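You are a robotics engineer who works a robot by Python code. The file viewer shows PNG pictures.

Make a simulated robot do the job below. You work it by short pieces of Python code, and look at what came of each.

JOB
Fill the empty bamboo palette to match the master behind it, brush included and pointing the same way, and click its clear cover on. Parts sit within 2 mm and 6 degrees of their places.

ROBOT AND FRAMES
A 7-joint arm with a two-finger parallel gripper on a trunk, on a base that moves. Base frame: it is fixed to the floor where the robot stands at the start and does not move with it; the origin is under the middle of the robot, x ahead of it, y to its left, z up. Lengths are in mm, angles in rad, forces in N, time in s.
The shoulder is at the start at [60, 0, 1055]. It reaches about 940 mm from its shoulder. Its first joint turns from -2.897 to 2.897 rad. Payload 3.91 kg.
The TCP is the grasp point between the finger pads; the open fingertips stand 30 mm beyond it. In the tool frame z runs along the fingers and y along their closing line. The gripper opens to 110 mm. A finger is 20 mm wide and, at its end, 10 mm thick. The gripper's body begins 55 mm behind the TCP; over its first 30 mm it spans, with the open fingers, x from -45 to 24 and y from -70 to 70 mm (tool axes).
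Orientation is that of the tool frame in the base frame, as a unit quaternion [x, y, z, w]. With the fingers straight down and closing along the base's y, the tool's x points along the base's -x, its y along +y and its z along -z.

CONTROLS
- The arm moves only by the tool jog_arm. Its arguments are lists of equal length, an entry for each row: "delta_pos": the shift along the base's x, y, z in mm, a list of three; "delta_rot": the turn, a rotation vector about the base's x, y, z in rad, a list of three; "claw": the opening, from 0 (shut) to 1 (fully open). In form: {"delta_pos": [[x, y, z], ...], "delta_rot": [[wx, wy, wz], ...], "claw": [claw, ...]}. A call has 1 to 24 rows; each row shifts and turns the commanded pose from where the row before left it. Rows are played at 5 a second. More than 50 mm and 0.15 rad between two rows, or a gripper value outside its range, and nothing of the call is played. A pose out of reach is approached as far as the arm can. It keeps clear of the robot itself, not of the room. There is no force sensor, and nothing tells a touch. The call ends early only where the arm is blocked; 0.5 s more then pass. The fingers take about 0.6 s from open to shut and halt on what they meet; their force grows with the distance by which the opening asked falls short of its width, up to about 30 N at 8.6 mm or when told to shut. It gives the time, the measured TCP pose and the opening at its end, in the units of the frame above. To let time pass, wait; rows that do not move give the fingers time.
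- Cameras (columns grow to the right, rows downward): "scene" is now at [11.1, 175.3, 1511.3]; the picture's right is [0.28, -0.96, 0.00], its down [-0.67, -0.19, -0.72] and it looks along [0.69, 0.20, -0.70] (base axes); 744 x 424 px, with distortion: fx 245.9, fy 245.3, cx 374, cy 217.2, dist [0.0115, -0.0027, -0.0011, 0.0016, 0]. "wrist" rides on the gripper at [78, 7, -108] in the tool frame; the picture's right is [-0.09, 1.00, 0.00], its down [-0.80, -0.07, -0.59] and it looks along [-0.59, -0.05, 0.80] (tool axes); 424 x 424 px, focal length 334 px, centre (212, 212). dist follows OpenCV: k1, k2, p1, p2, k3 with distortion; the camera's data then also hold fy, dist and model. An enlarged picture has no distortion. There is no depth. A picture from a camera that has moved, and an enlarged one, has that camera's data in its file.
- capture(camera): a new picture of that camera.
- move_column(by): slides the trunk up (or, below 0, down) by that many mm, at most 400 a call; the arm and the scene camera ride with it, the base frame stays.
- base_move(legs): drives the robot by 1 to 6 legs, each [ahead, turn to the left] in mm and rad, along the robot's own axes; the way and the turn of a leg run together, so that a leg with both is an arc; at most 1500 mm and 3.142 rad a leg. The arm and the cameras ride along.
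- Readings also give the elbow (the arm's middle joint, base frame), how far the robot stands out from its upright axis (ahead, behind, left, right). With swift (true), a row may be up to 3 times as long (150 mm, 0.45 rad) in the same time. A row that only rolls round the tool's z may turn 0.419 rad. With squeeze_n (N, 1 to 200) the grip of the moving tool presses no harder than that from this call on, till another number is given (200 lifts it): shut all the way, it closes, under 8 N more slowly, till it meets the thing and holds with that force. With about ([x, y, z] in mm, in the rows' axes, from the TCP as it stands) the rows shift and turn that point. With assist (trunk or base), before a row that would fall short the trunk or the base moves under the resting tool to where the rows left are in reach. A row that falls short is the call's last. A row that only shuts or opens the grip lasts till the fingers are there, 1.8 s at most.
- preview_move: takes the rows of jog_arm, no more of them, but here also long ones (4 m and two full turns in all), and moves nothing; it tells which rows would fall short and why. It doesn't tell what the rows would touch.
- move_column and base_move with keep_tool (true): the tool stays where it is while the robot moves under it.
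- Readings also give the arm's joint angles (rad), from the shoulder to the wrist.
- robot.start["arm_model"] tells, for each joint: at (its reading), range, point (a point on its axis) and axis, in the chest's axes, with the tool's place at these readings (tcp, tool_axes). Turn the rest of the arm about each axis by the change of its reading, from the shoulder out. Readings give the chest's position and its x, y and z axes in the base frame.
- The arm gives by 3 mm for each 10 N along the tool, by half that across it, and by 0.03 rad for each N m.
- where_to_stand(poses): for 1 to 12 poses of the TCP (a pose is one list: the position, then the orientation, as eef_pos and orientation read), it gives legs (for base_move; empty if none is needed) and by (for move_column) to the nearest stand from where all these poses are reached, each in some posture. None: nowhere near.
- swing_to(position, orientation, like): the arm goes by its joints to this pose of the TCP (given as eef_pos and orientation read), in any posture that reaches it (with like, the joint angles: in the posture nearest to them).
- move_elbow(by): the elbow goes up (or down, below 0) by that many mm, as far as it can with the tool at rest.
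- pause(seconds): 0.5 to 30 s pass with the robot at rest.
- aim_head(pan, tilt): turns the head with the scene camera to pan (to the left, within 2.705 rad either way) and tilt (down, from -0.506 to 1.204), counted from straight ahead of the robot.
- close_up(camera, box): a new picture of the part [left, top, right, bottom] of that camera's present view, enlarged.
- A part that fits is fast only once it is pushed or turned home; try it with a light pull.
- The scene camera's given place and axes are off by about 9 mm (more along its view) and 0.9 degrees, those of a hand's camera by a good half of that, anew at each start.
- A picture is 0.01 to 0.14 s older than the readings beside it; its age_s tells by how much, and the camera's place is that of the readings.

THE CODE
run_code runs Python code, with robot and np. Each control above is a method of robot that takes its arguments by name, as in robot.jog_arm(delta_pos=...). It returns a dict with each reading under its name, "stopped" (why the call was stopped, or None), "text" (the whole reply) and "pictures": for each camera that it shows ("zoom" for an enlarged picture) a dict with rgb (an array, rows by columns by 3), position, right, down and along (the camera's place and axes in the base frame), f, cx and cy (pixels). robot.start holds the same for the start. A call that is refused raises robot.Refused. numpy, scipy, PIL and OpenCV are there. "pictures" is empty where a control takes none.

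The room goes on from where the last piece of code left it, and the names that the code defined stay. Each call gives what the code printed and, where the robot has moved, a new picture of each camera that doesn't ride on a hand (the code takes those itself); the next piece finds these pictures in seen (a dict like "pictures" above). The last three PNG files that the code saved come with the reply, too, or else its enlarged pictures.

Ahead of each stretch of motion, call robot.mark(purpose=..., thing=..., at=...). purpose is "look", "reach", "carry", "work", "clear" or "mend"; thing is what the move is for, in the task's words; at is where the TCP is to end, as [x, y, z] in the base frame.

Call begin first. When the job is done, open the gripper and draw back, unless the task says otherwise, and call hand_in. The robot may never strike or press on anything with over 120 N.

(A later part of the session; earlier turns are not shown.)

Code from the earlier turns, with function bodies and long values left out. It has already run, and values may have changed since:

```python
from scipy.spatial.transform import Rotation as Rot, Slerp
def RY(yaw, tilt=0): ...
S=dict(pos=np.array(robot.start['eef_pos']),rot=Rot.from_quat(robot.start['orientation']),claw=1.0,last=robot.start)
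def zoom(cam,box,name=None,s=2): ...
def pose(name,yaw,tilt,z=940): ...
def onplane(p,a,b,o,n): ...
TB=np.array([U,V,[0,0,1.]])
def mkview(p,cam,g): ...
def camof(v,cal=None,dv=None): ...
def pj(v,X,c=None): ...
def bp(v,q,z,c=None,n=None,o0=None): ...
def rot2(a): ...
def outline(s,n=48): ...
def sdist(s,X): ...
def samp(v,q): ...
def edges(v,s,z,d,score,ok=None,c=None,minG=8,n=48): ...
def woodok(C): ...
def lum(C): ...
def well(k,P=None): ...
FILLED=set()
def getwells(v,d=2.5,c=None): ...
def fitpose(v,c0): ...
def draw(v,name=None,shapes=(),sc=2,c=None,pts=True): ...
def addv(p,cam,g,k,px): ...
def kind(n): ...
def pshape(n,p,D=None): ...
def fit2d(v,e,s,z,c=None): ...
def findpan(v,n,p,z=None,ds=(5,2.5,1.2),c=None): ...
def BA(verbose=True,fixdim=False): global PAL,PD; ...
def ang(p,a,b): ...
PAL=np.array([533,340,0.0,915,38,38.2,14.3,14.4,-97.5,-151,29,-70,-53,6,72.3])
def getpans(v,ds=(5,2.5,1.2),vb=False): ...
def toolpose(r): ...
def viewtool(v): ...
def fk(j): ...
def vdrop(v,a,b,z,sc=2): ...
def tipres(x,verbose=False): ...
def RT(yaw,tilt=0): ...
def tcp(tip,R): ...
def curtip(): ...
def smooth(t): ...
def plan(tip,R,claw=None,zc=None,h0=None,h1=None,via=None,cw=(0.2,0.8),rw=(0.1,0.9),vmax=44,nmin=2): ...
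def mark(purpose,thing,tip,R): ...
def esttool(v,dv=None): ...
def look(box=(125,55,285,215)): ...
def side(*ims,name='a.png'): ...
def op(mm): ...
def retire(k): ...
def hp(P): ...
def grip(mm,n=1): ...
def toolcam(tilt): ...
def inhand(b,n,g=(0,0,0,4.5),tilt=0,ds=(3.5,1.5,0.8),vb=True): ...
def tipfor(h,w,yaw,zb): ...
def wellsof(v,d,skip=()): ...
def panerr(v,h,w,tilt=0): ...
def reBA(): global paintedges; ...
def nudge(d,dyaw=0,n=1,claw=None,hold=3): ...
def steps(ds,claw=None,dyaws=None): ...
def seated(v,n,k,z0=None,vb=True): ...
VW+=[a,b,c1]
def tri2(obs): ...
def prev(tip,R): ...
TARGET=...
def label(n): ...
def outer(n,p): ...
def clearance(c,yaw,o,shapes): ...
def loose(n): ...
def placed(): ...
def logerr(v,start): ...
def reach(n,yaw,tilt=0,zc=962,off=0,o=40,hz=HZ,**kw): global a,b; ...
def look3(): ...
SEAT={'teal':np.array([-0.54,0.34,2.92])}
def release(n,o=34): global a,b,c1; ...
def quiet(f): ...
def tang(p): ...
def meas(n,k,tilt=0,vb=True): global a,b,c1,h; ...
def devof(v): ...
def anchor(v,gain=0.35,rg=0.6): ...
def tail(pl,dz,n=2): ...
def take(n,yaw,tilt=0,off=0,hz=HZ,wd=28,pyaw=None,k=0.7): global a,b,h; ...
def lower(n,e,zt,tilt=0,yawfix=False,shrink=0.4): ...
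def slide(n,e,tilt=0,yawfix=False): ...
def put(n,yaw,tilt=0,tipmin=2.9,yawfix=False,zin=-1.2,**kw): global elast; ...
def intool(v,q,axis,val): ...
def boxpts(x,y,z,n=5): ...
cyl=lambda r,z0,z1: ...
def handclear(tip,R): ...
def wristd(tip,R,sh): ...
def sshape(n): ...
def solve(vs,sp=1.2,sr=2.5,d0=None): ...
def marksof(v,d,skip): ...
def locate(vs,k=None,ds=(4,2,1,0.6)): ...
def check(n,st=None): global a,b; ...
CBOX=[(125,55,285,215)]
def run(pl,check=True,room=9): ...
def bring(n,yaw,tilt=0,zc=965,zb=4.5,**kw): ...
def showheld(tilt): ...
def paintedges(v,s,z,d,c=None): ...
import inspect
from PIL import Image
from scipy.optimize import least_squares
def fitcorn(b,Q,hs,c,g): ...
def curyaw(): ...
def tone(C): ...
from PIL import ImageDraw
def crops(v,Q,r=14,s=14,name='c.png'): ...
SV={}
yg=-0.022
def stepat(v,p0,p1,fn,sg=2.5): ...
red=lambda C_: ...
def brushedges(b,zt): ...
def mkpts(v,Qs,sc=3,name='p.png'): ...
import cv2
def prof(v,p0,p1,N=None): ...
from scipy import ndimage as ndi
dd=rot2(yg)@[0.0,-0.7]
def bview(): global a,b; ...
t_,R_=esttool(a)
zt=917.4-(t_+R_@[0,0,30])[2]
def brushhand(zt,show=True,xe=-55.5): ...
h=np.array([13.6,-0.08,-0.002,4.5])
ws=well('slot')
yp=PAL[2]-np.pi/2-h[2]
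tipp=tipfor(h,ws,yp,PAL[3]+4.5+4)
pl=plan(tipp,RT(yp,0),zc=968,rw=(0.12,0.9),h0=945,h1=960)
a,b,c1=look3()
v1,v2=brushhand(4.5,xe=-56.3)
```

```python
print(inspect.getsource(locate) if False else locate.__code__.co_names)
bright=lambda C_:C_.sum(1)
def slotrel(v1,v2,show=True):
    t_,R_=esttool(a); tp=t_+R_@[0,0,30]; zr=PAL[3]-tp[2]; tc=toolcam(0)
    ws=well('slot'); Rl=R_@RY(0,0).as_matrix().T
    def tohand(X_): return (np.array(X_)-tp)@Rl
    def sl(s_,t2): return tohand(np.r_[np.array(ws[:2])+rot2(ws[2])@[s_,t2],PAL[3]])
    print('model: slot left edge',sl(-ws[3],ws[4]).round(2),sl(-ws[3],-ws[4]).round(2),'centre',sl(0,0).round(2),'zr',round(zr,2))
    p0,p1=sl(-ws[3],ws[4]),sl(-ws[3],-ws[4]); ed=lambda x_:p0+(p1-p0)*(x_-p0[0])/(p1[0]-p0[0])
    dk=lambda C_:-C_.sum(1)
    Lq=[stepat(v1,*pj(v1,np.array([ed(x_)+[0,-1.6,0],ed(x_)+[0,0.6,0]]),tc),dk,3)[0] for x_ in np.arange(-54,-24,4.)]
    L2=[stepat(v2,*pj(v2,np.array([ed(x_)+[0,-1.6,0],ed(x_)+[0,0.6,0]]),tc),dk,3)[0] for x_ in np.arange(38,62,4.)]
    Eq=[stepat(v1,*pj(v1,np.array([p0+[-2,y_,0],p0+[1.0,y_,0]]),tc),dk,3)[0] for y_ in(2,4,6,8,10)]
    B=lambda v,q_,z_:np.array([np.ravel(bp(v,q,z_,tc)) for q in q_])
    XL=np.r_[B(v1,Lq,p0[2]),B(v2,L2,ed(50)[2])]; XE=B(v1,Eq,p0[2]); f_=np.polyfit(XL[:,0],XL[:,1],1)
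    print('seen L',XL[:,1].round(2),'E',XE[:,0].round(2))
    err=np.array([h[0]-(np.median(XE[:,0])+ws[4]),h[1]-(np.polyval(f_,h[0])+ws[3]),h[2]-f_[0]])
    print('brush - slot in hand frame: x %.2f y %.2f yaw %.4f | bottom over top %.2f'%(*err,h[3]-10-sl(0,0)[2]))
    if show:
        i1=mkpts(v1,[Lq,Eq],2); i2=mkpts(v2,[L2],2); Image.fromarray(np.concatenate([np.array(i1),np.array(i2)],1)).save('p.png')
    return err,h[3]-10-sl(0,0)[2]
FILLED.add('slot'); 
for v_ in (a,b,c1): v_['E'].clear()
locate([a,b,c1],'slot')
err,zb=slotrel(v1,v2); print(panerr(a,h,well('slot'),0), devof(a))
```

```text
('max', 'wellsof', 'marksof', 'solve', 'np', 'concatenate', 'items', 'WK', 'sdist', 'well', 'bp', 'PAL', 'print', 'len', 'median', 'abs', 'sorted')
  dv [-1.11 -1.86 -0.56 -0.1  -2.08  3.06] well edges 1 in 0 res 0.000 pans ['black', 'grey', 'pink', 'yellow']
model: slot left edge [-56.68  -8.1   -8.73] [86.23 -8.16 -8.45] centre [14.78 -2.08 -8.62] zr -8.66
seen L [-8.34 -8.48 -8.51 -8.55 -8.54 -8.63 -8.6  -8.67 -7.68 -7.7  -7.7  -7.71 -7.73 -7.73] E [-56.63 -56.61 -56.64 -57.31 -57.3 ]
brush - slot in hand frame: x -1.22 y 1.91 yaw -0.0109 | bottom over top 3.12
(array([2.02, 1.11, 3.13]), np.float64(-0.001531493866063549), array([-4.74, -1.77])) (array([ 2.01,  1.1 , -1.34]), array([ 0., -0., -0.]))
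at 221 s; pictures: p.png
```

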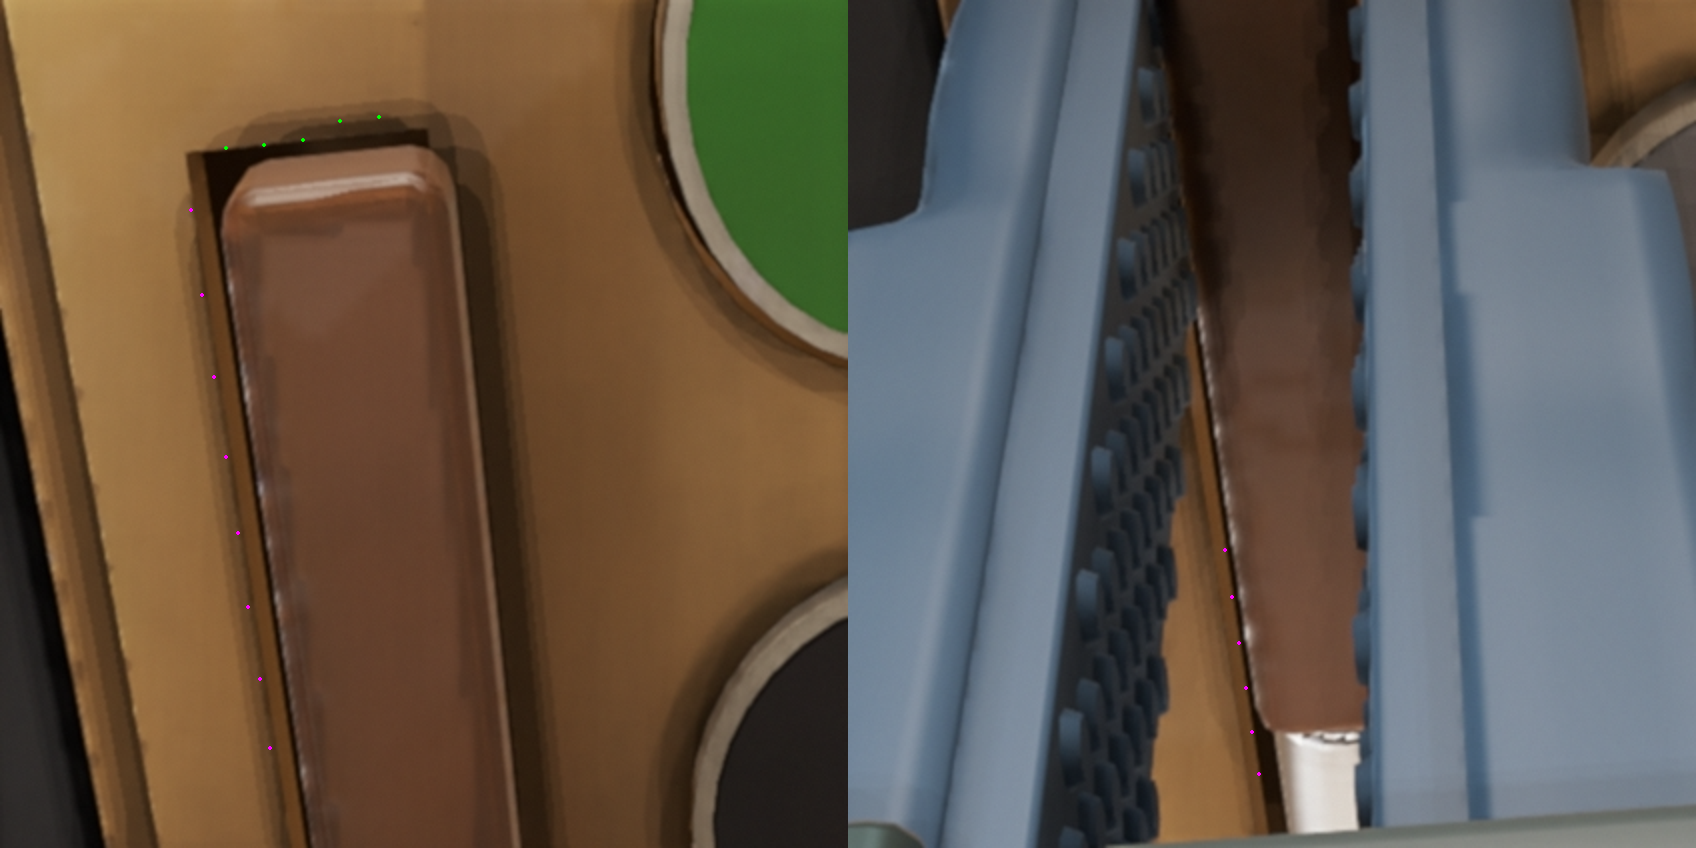

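```python
steps([[-0.9,-0.35,-0.6],[-0.3,-0.1,-1.0],[0,0,-1.9],[0,0,-2.3]])
def bmeas():
    global a,b,c1,v1,v2
    a,b,c1=look3(); locate([a,b,c1],'slot'); v1,v2=brushhand(4.5,False,-56.3); slotrel(v1,v2); e=panerr(a,h,well('slot'),0); print(e); return e
e=bmeas()
```

```text
t 221.9 pos [374.8, 420.2, 959.7] err [ 1.76  1.73 -0.41] rerr(mrad) [ 3.15 -2.46  1.97] open 10.1 stop None j [0.112, 0.073, 0.297, 2.468, -0.035, 0.6, 1.815] chest [51.9, 275.2, 1054.9]
  dv [-0.95 -1.37 -0.19  0.63 -2.    1.8 ] well edges 1 in 0 res 0.000 pans ['black', 'blue', 'grey', 'pink', 'yellow']
L [-5.32 -5.31 -5.29 -5.32 -5.24 -5.31 -5.21 -5.33 -5.29 -5.23 -5.34] fit [-0.05 -5.29]
R [6.55 6.49 6.5  6.48 6.52 6.48 6.45]
E [-57.83 -55.71 -55.86] S [43.74 43.76 43.96] len 100.28
model: slot left edge [-57.01  -5.95  -4.66] [85.89 -6.27 -4.35] centre [14.46 -0.06 -4.52] zr -4.56
seen L [-7.35 -6.87 -6.25 -6.29 -6.24 -6.28 -6.26 -6.27 -6.35 -6.39 -6.37 -6.   -7.64 -6.57] E [-56.86 -56.81 -56.87 -56.84 -56.83]
brush - slot in hand frame: x -1.01 y 0.39 yaw -0.0016 | bottom over top -0.98
(array([ 0.01,  0.86, -0.97]), np.float64(0.00030087458874916706), array([-2.77, -2.08]))
at 222 s; pictures: scene, p.png
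```

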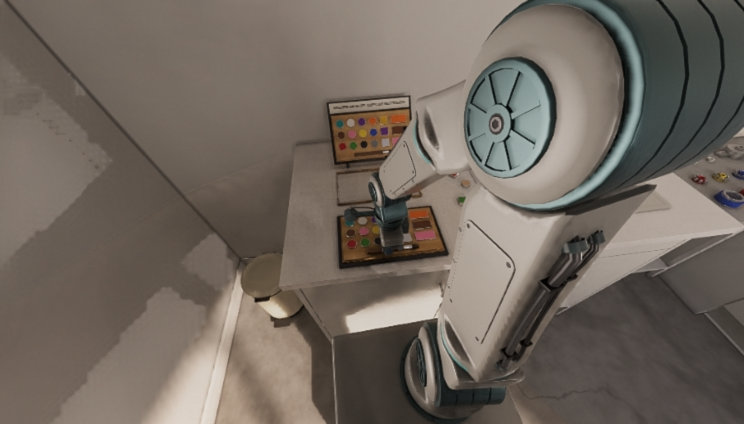

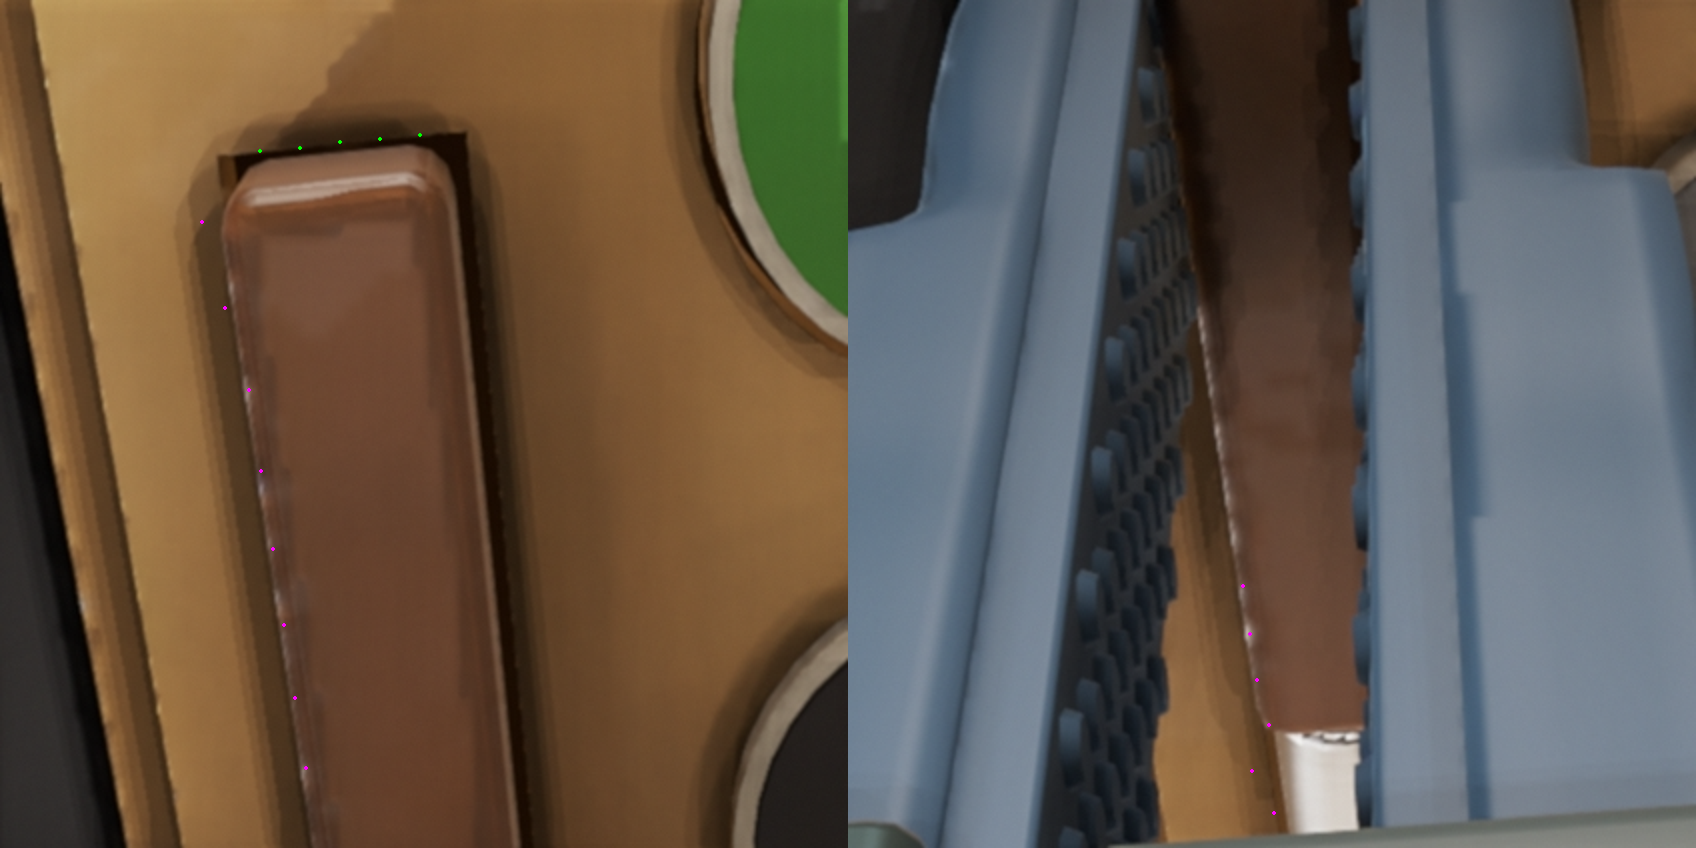

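```python
steps([[0,-0.35,-0.5],[0,0,-0.8]])
e=bmeas()
```

```text
t 222.7 pos [375.8, 419.5, 958.7] err [ 2.66  1.36 -0.11] rerr(mrad) [ 3.15 -2.46  1.97] open 10.1 stop None j [0.113, 0.077, 0.295, 2.47, -0.037, 0.593, 1.813] chest [51.9, 275.1, 1054.9]
  dv [-1.25 -1.53 -0.7   0.39 -1.94  1.58] well edges 1 in 0 res 0.000 pans ['black', 'blue', 'grey', 'pink', 'yellow']
L [-5.34 -5.32 -5.28 -5.36 -5.24 -5.31 -3.71 -5.3  -5.29 -5.21 -5.3 ] fit [-1.12 -5.16]
R [6.37 6.33 6.28 6.24 6.26 6.28 6.21]
E [-58.51 -55.71 -55.85] S [43.74 43.74 43.95] len 100.5
model: slot left edge [-57.9   -6.13  -3.13] [85.   -6.38 -2.66] centre [13.56 -0.21 -2.92] zr -2.97
seen L [-7.38 -6.11 -6.13 -6.09 -6.12 -6.08 -6.17 -6.13 -6.17 -6.23 -6.18 -5.89 -6.72 -6.72] E [-57.78 -57.76 -57.8  -57.78 -57.75]
brush - slot in hand frame: x -0.08 y 0.17 yaw -0.0019 | bottom over top -2.58
(array([ 0.14, -0.03, -2.58]), np.float64(-0.00024207948546450808), array([-4.38, -3.15]))
at 223 s; pictures: scene, p.png
```

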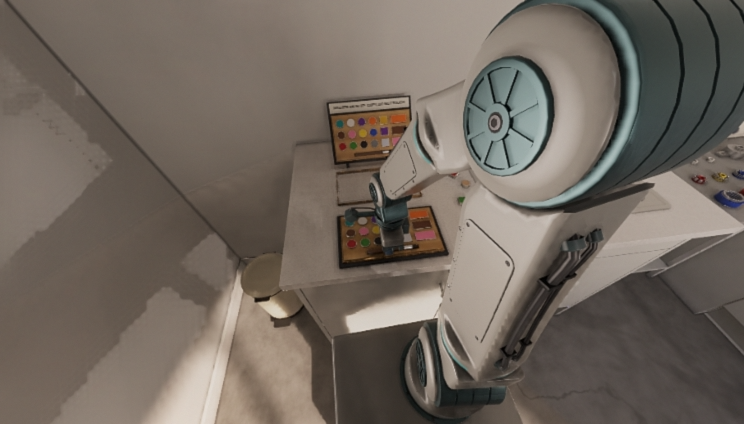

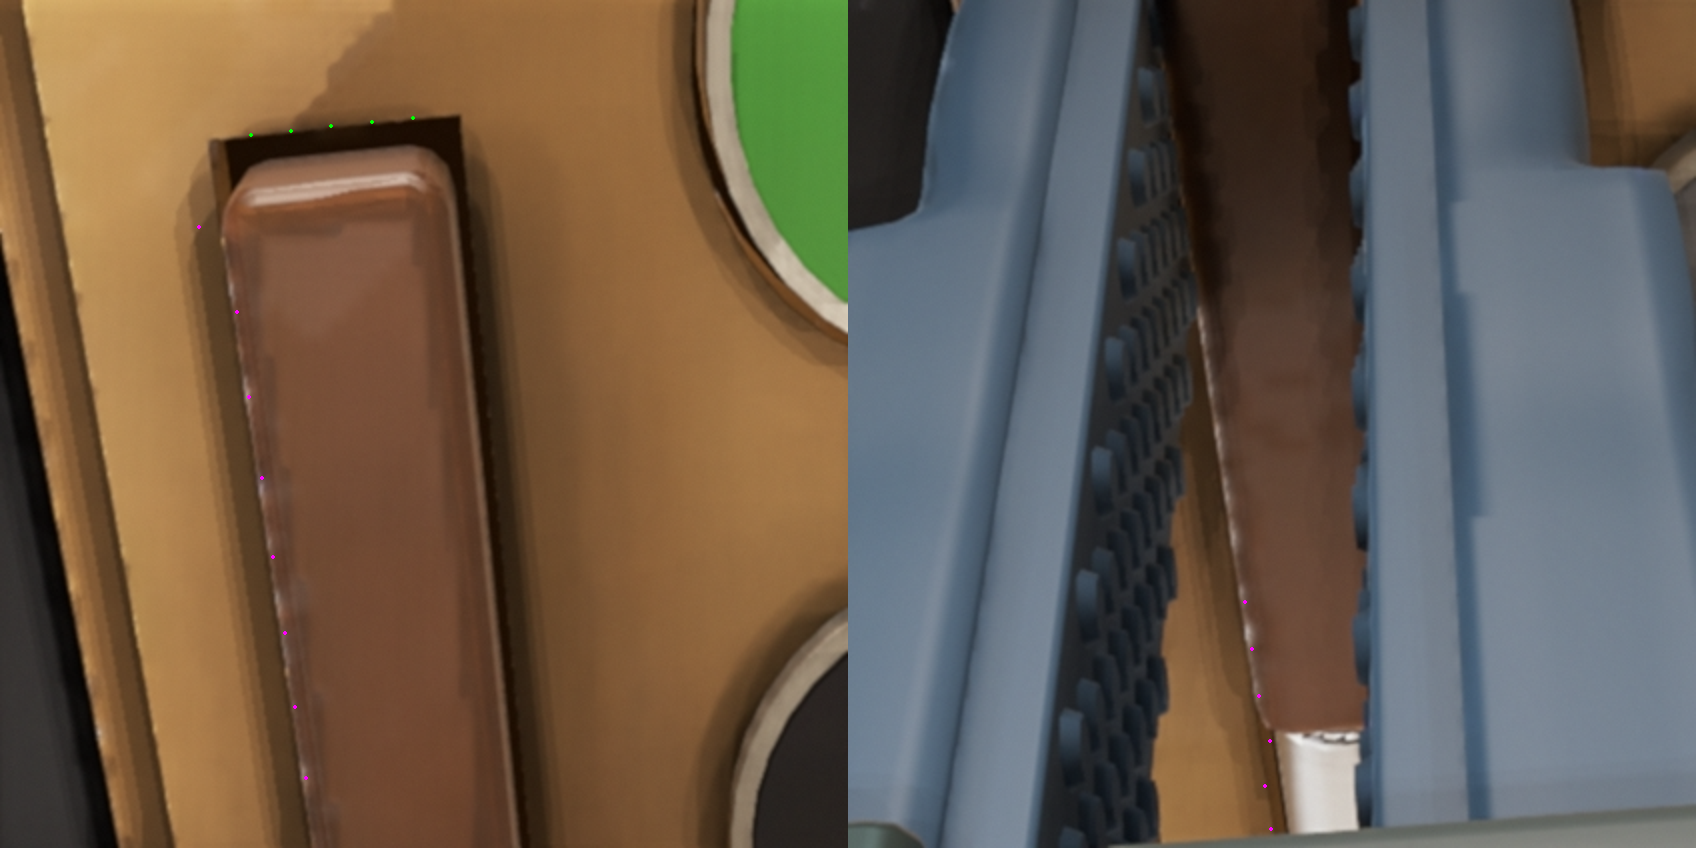

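```python
mark('clear','brush',curtip(),S['rot'])
grip(14.5)
a,b,c1=look3(); locate([a,b,c1],'slot')
t_,R_=esttool(a); zr=PAL[3]-(t_+R_@[0,0,30])[2]; print(zr)
v1,v2=brushhand(zr+3,True,-56.3); anchor(a)
side(draw(a),draw(c1))
```

```text
t 223.3 pos [375.8, 419.7, 958.6] err [ 2.66  1.56 -0.21] rerr(mrad) [ 3.15 -2.46  1.97] open 14.4 stop None j [0.113, 0.079, 0.295, 2.47, -0.038, 0.593, 1.815] chest [51.9, 275.1, 1054.9]
  dv [-1.43 -1.87 -0.66  0.15 -1.06  2.77] well edges 1 in 0 res 0.000 pans ['black', 'grey', 'pink', 'yellow']
-2.551703386703025
L [-6.06 -6.1  -6.12 -6.13 -6.13 -6.17 -6.15 -6.35 -6.34 -6.38 -6.35] fit [-3.28 -6.25]
R [6.24 6.22 6.18 6.16 6.19 6.18 6.15]
E [-57.65 -57.74 -57.68] S [44.   43.98 44.18] len 101.74
  seen-commanded: tip [ 1.27  1.07 -0.35] rot [ 2.62 -5.72 -0.47]
at 223 s; pictures: scene, p.png, a.png
```

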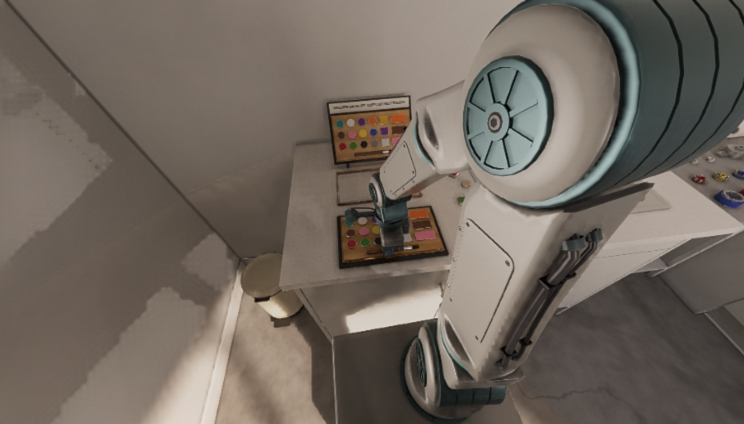

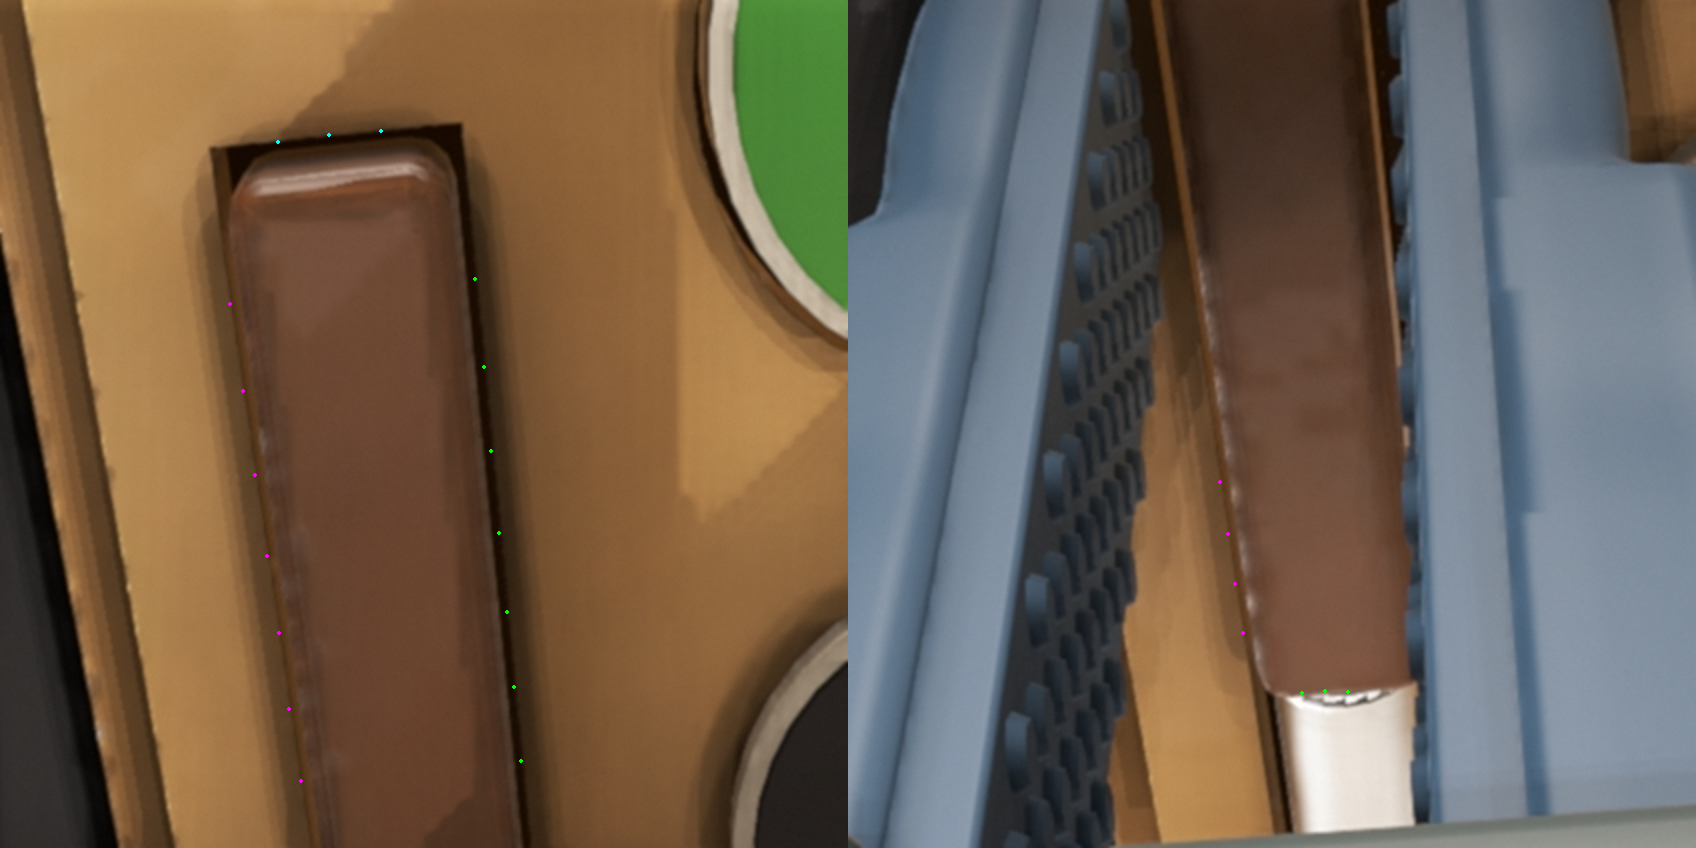

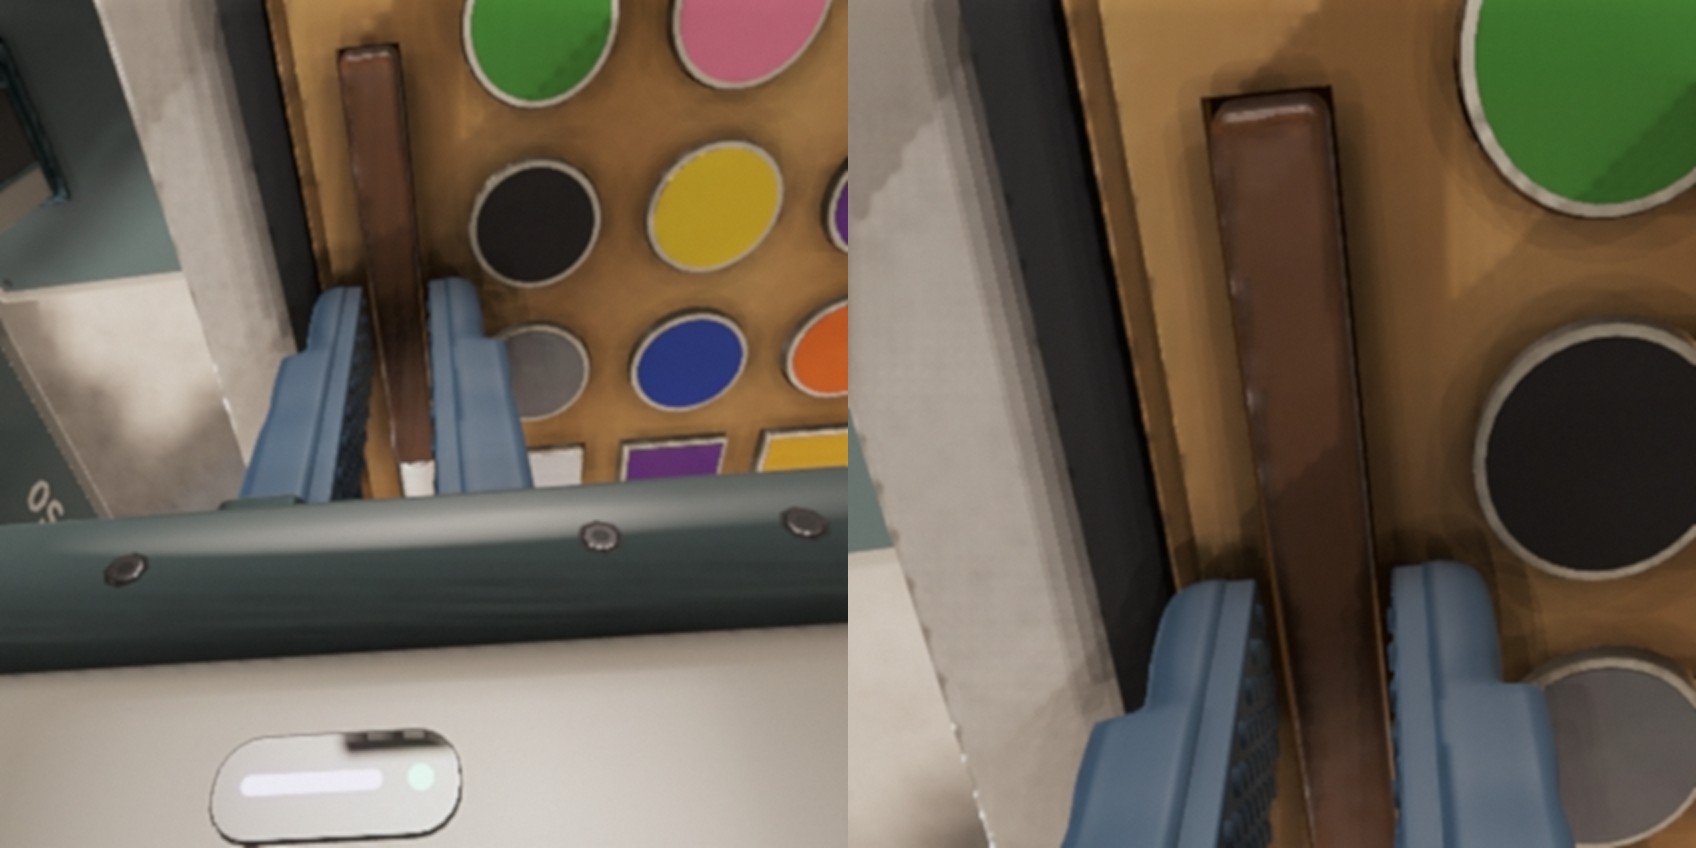

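```python
ws=well('slot'); RP=rot2(PAL[2])
def palxy(X_): return (np.atleast_2d(X_)[:,:2]-np.array(ws[:2]))@RP   # palette frame, origin at the slot's centre
def fromp(s_,z_): s_=np.atleast_2d(s_); return np.c_[s_@RP.T+np.array(ws[:2]),np.full(len(s_),z_)]
vp=SV['pal']; img=vp['rgb'].astype(float)
obj=[];pix=[]
for nm,k_ in TARGET.items():
    if nm in('white','silver_s','purple_s','grey') or SEAT.get(nm) is None: continue
    w_=well(k_); X_=np.array([w_[0]+SEAT[nm][0],w_[1]+SEAT[nm][1],PAL[3]+3]); q_=np.round(np.ravel(pj(vp,X_[None]))).astype(int)
    col=np.median(img[q_[1]-4:q_[1]+4,q_[0]-4:q_[0]+4].reshape(-1,3),0)
    m_=np.linalg.norm(ndi.gaussian_filter(img,(0.6,0.6,0))-col,axis=2)<30; lb,_=ndi.label(m_); mm=ndi.binary_fill_holes(lb==lb[q_[1],q_[0]]); yy_,xx_=np.nonzero(mm)
    XX=np.array(bp(vp,np.c_[xx_,yy_].astype(float),PAL[3]+3)); cc=np.r_[(XX[:,:2].max(0)+XX[:,:2].min(0))/2*0+np.average(XX[:,:2],axis=0,weights=np.linalg.norm(XX-camof(vp)[0],axis=1)**3),PAL[3]+3]
    print(nm,len(xx_),(cc-X_)[:2].round(2)); obj.append(X_); pix.append(np.ravel(pj(vp,cc[None])))
obj=np.array(obj);pix=np.array(pix); o_,Rc=camof(vp); print(o_)
def camd(p_,v): 
    o_,Rc=camof(v); return (o_+p_[:3],Rot.from_rotvec(p_[3:]/1000).as_matrix()@Rc)
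r5=least_squares(lambda p_:np.r_[(pj(vp,obj,camd(p_,vp))-pix).ravel()/0.25,p_[:3]/3,p_[3:]/3],np.zeros(6),loss='soft_l1'); print(r5.x,np.abs(r5.fun[:-6]).max()*0.25)
SC5=r5.x
```

```text
teal 1505 [ 0.05 -0.7 ]
purple 1503 [ 0.09 -0.37]
orange 1468 [ 0.21 -0.93]
gold_s 1796 [ 0.06 -0.55]
orange_r 3814 [ 0.16 -0.84]
brown 1681 [-0.01 -0.5 ]
pink 1782 [ 0.22 -0.64]
yellow 1651 [ 0.05 -0.45]
blue 1609 [ 0.22 -0.6 ]
brown_r 4220 [ 0.1  -0.83]
red 1828 [ 0.33 -0.71]
green 1852 [ 0.52 -0.53]
black 1806 [ 0.09 -0.61]
pink_r 4934 [ 0.59 -0.97]
[ 135.12  381.01 1501.07]
[-1.74 -0.4  -1.7   1.28 -3.24  0.61] 0.6003486824218669
at 223 s; pictures: none, as the robot has not moved
```

```python
def rect(v,cam,z_,ur,vr,sc=6,gain=1.3,tick=10,fr=fromp):
    us=np.arange(ur[1],ur[0],-1/sc); vs=np.arange(vr[1],vr[0],-1/sc)
    G_=np.stack(np.meshgrid(us,vs,indexing='ij'),-1).reshape(-1,2)
    q_=pj(v,fr(G_,z_),cam).reshape(len(us),len(vs),2).astype(np.float32)
    im=Image.fromarray(np.clip(cv2.remap(v['rgb'],q_[...,0],q_[...,1],cv2.INTER_CUBIC)*gain,0,255).astype(np.uint8)); d=ImageDraw.Draw(im)
    for y_ in np.arange(np.ceil(vr[0]/tick)*tick,vr[1],tick): X0=(vr[1]-y_)*sc; d.line([X0,0,X0,14],fill=(0,255,255)); d.text((X0+2,14),'%g'%y_,fill=(0,255,255))
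    for u_ in np.arange(np.ceil(ur[0]/tick)*tick,ur[1],tick): Y0=(ur[1]-u_)*sc; d.line([0,Y0,14,Y0],fill=(0,255,255)); d.text((16,Y0-5),'%g'%u_,fill=(0,255,255))
    return im
cam5=lambda v:camd(SC5,v)
rect(vp,cam5(vp),PAL[3],(-40,150),(-155,155),5).save('r1.png')
vc=SV['cover']; rect(vc,cam5(vc),907.4+11,(175,360),(-155,155),5).save('r2.png')
for k_ in [(0,0),(2,0),(0,5),(2,5)]: w_=well(k_); print(k_,palxy(np.array(w_[:2])).round(2),w_[3:5])
for nm,q_,z_ in [('FLb',(175,690),907.4),('FRb',(1311,565),907.4),('BLt',(151,236),918.4),('BRt',(1170,133),918.4),('FLt',(172,661),918.4),('FRt',(1313,538),918.4),('BLin_b',(165,265),907.4),('BRin_b',(1163,165),907.4)]:
    print(nm,palxy(np.ravel(bp(vc,np.array(q_)/2-0.5,z_,cam5(vc)))).round(1))
print(len(VW))
```

```text
(0, 0) [[107.99 110.05]] (np.float64(14.32594366395251), np.float64(14.32594366395251))
(2, 0) [[ 32.02 110.05]] (np.float64(14.32594366395251), np.float64(14.32594366395251))
(0, 5) [[107.99 -96.18]] (np.float64(14.342576298062376), np.float64(28.409369915319846))
(2, 5) [[ 32.02 -96.18]] (np.float64(14.342576298062376), np.float64(28.409369915319846))
FLb [[198.5 144.6]]
FRb [[ 198.6 -132. ]]
BLt [[350.8 144.4]]
BRt [[ 350.6 -130.1]]
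FLt [[197.7 143.8]]
FRt [[ 197.2 -130.7]]
BLin_b [[351.5 142.2]]
BRin_b [[ 350.8 -129.2]]
117
at 223 s; pictures: r1.png, r2.png
```

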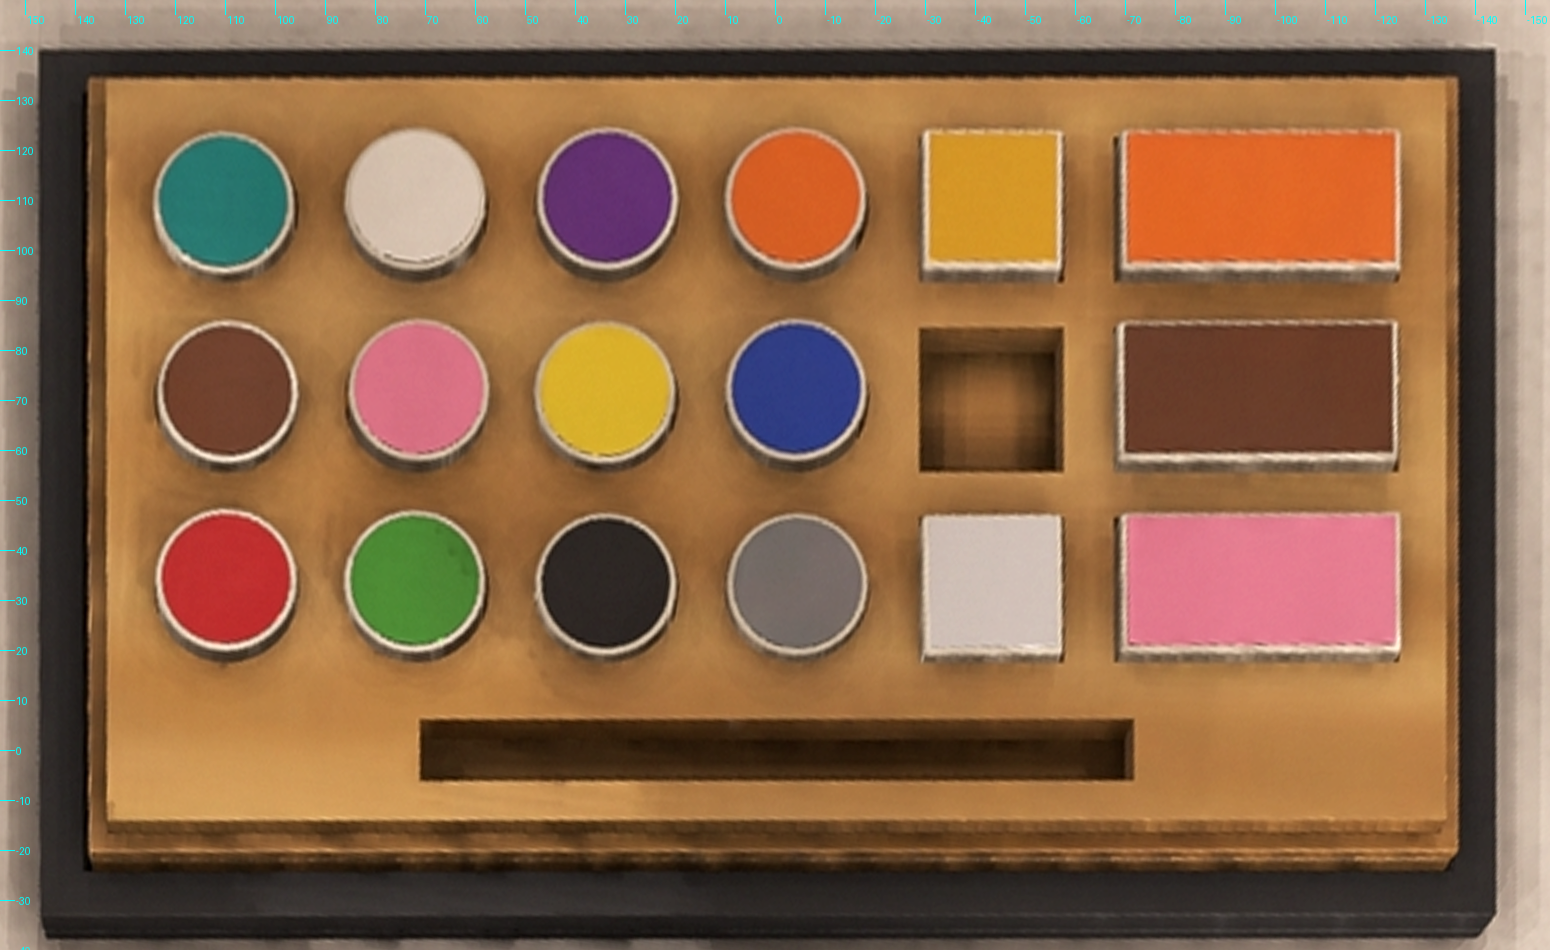

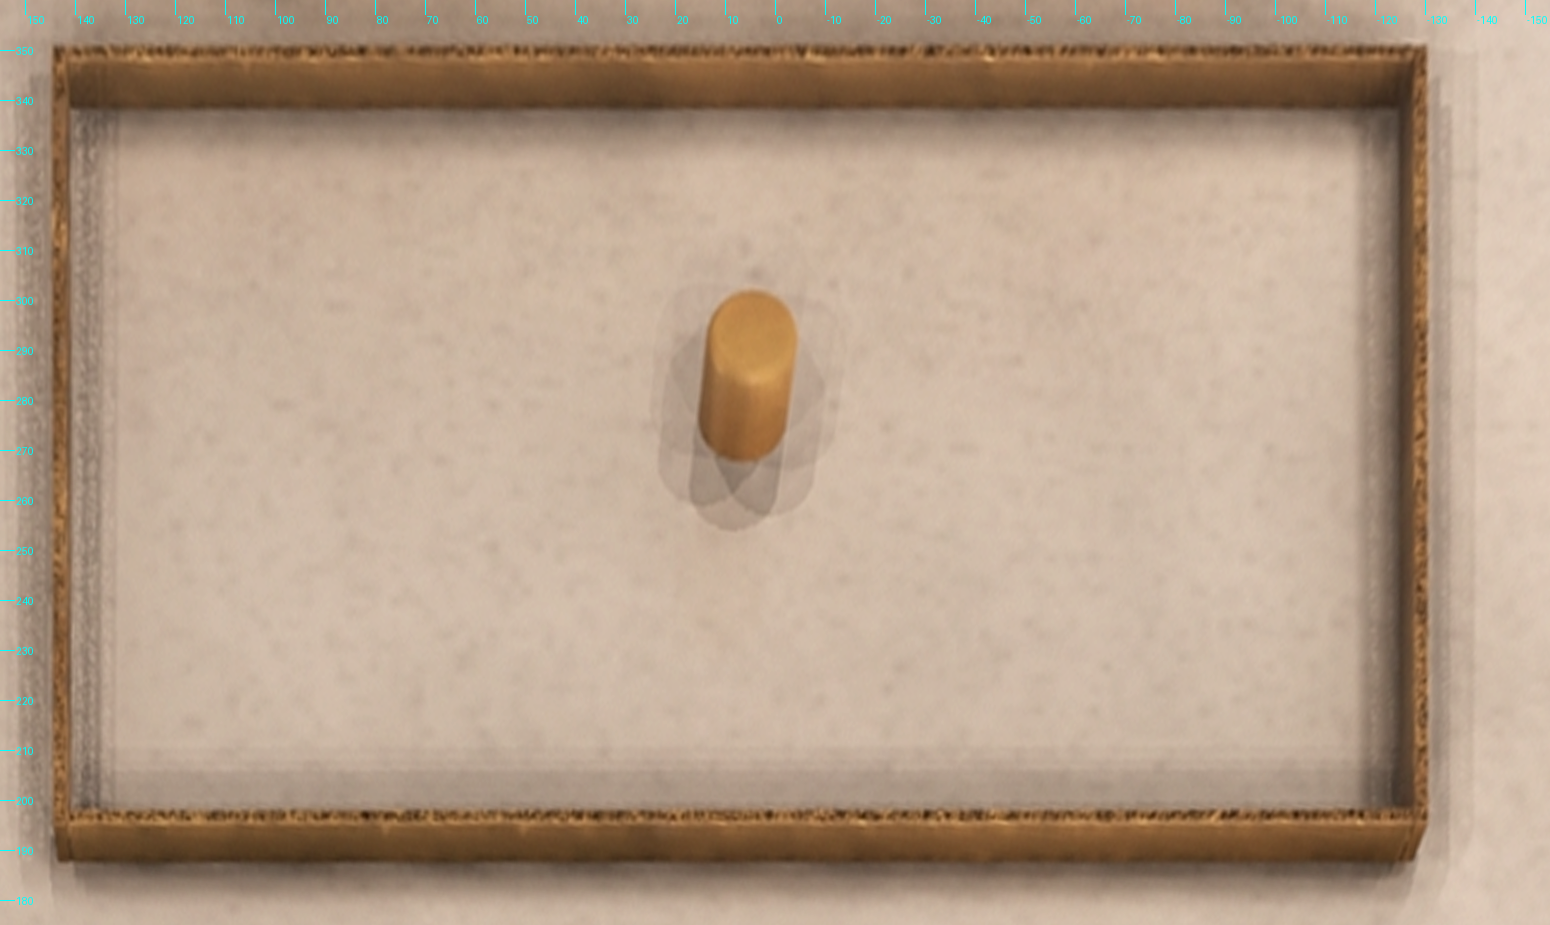

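```python
KN=fromp([276.4,6.7],934.0)[0]; PC=fromp([60.1,0.0],PAL[3])[0]; print(KN,PC)
yc=PAL[2]-np.pi/2
mark('reach','clear cover',[KN[0],KN[1],921.0],RT(yc,0))
pl=plan(np.r_[KN[:2],943.0],RT(yc,0),op(34),zc=962,h0=945,h1=955,cw=(0.25,0.7))
print(len(pl[0]), np.round([TB@p_ for p_ in pl[0]],0)[:,:3].tolist())
run(tail(pl,-3))
a,b=look(CBOX[0]); side(draw(a),draw(b))
t_,R_=esttool(a); print('est tip',t_+R_@[0,0,30],curtip())
```

```text
[748.98 288.31 934.  ] [532.57 287.96 925.91]
10 [[478.0, 303.0, 971.0], [499.0, 301.0, 981.0], [531.0, 300.0, 988.0], [568.0, 298.0, 991.0], [608.0, 296.0, 992.0], [648.0, 294.0, 992.0], [685.0, 292.0, 991.0], [717.0, 290.0, 988.0], [741.0, 289.0, 983.0], [749.0, 288.0, 973.0]]
  room to master, wall [ 56.5 223.4]
t 226.1 pos [646.3, 480.1, 969.4] err [ 2.31  1.17 -0.6 ] rerr(mrad) [2.47 3.15 5.55] open 33.8 stop None j [0.101, 0.653, 0.241, 1.52, -0.171, 0.991, 1.789] chest [51.9, 275.1, 1054.8]
est tip [750.65 287.67 940.88] [748.98 288.31 940.  ]
at 226 s; pictures: scene, a.png
```

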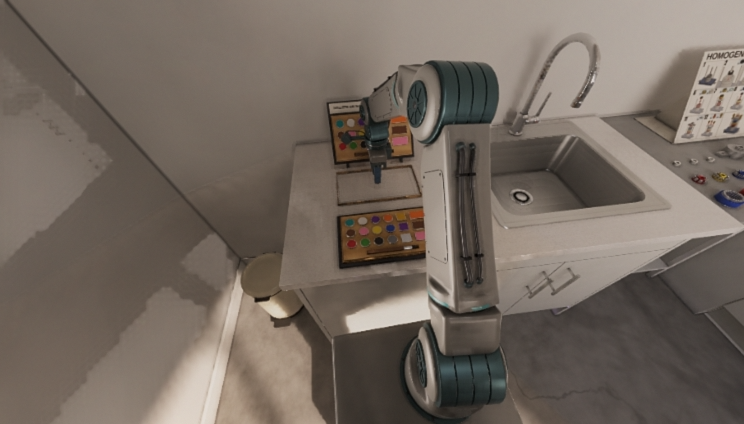

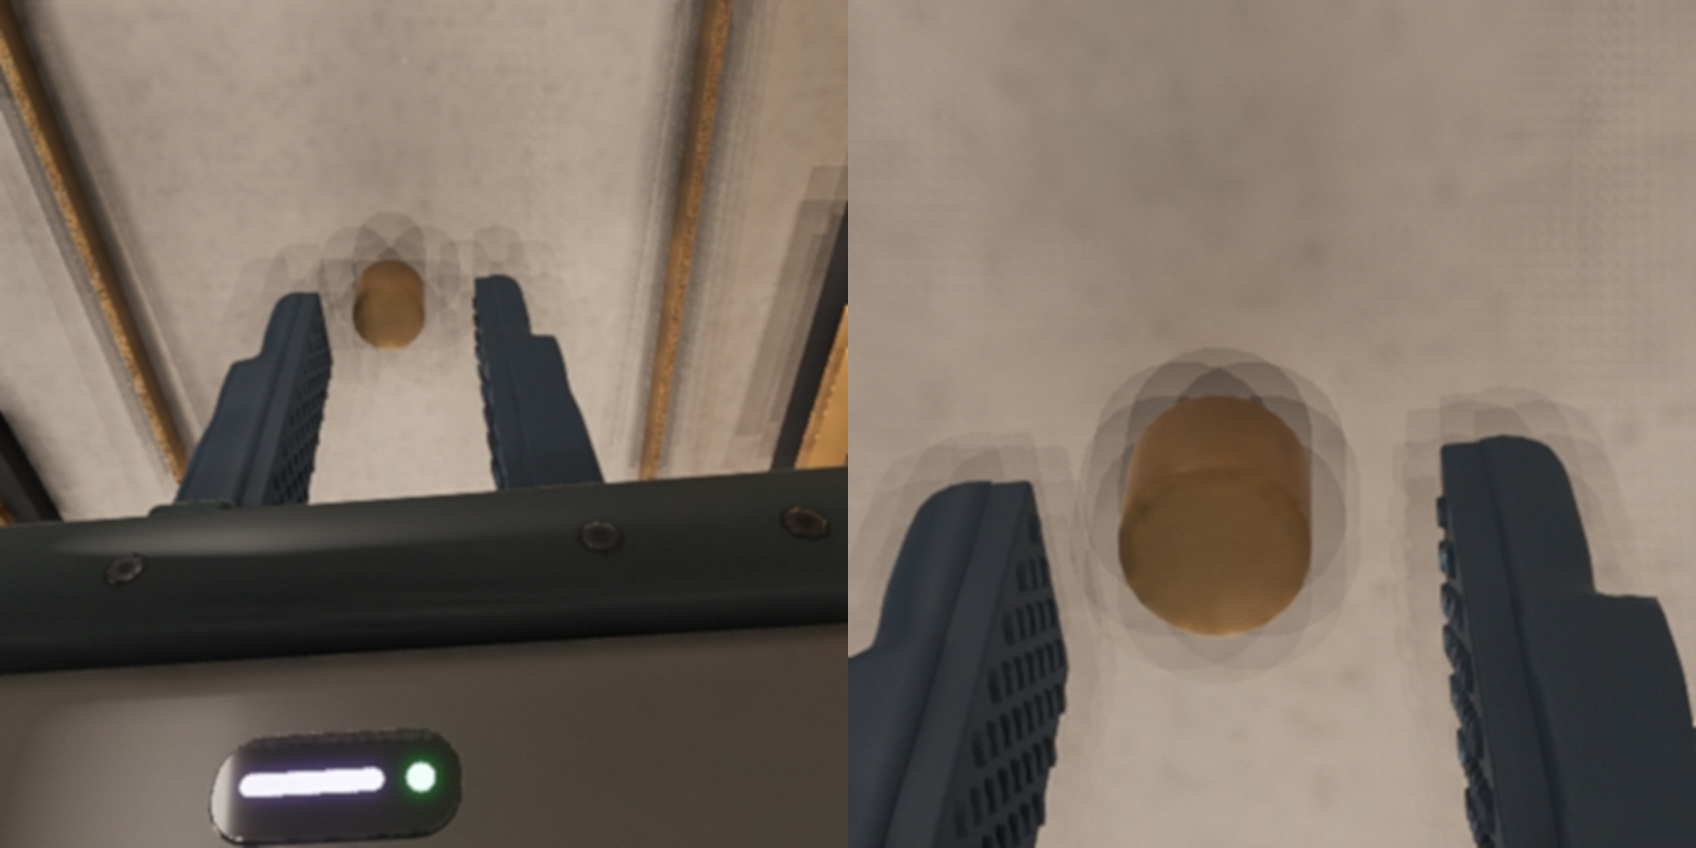

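```python
def wz(box): return mkview(zoom('wrist',box),'wrist',a['g'])
vL=wz((0,0,130,130)); vL2=wz((10,120,140,250)); vR=wz((290,0,420,130)); vR2=wz((270,115,400,245))
tc=toolcam(0); ident=lambda s_,z_:np.c_[np.atleast_2d(s_),np.full(len(np.atleast_2d(s_)),z_)]
zf=915.5-940.0
ims=[rect(v_,tc,zf,xr,yr,12,1.2,5,ident) for v_,xr,yr in((vL,(-55,-5),(-90,-65)),(vL2,(5,55),(-90,-65)),(vR,(-55,-5),(65,90)),(vR2,(5,55),(65,90)))]
Image.fromarray(np.concatenate([np.array(i_) for i_ in ims],1)).save('r1.png')
side(draw(vL),draw(vR))
def knobsil(v,g,r_=9,Hk=16,rr=1.5):
    # silhouette points by colour, and a fit of a cylinder with a rounded top edge
    c0=np.ravel(pj(v,np.array([[g[0],g[1],g[2]+Hk*0.6]]),tc)); Q_=[]
    for th in np.arange(0,2*np.pi,np.pi/20):
        d_=np.array([np.cos(th),np.sin(th)]); s_=v['f']/170
        q,g_=stepat(v,c0+d_*17*s_,c0+d_*6*s_,red,3)
        if g_>0.3: Q_.append(q)
    return np.array(Q_)
def knobres(v,Q_,x_,r_,Hk,rr):
    th=np.linspace(0,2*np.pi,90,endpoint=False); Cc=np.c_[np.cos(th),np.sin(th)]
    X_=[np.c_[x_[:2]+Cc*r_,np.full(90,x_[2])]]+[np.c_[x_[:2]+Cc*(r_-rr+rr*np.cos(p_)),np.full(90,x_[2]+Hk-rr+rr*np.sin(p_))] for p_ in np.linspace(0,np.pi/2,5)]
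    from scipy.spatial import ConvexHull
    Eh=ConvexHull(pj(v,np.concatenate(X_),tc)).equations
    return (Q_@Eh[:,:2].T+Eh[:,2]).max(1)
Qk=knobsil(b,(0,-2,-22)); mkpts(b,[Qk],2)
for z0 in(-20,-21,-22,-23,-24):
    r_k=least_squares(lambda p_:knobres(b,Qk,np.r_[p_[:2],z0],p_[2],p_[3],1.5),[0,-2,9,16],loss='soft_l1',f_scale=0.4); print(z0,r_k.x.round(2),np.median(np.abs(r_k.fun)).round(2))
```

```text
-20 [ 1.41 -3.27  8.87 15.79] 0.2
-21 [ 1.88 -3.36  8.92 15.88] 0.2
-22 [ 2.35 -3.45  8.98 15.97] 0.2
-23 [ 2.83 -3.54  9.03 16.06] 0.2
-24 [ 3.3  -3.63  9.09 16.15] 0.2
at 226 s; pictures: r1.png, a.png, p.png
```

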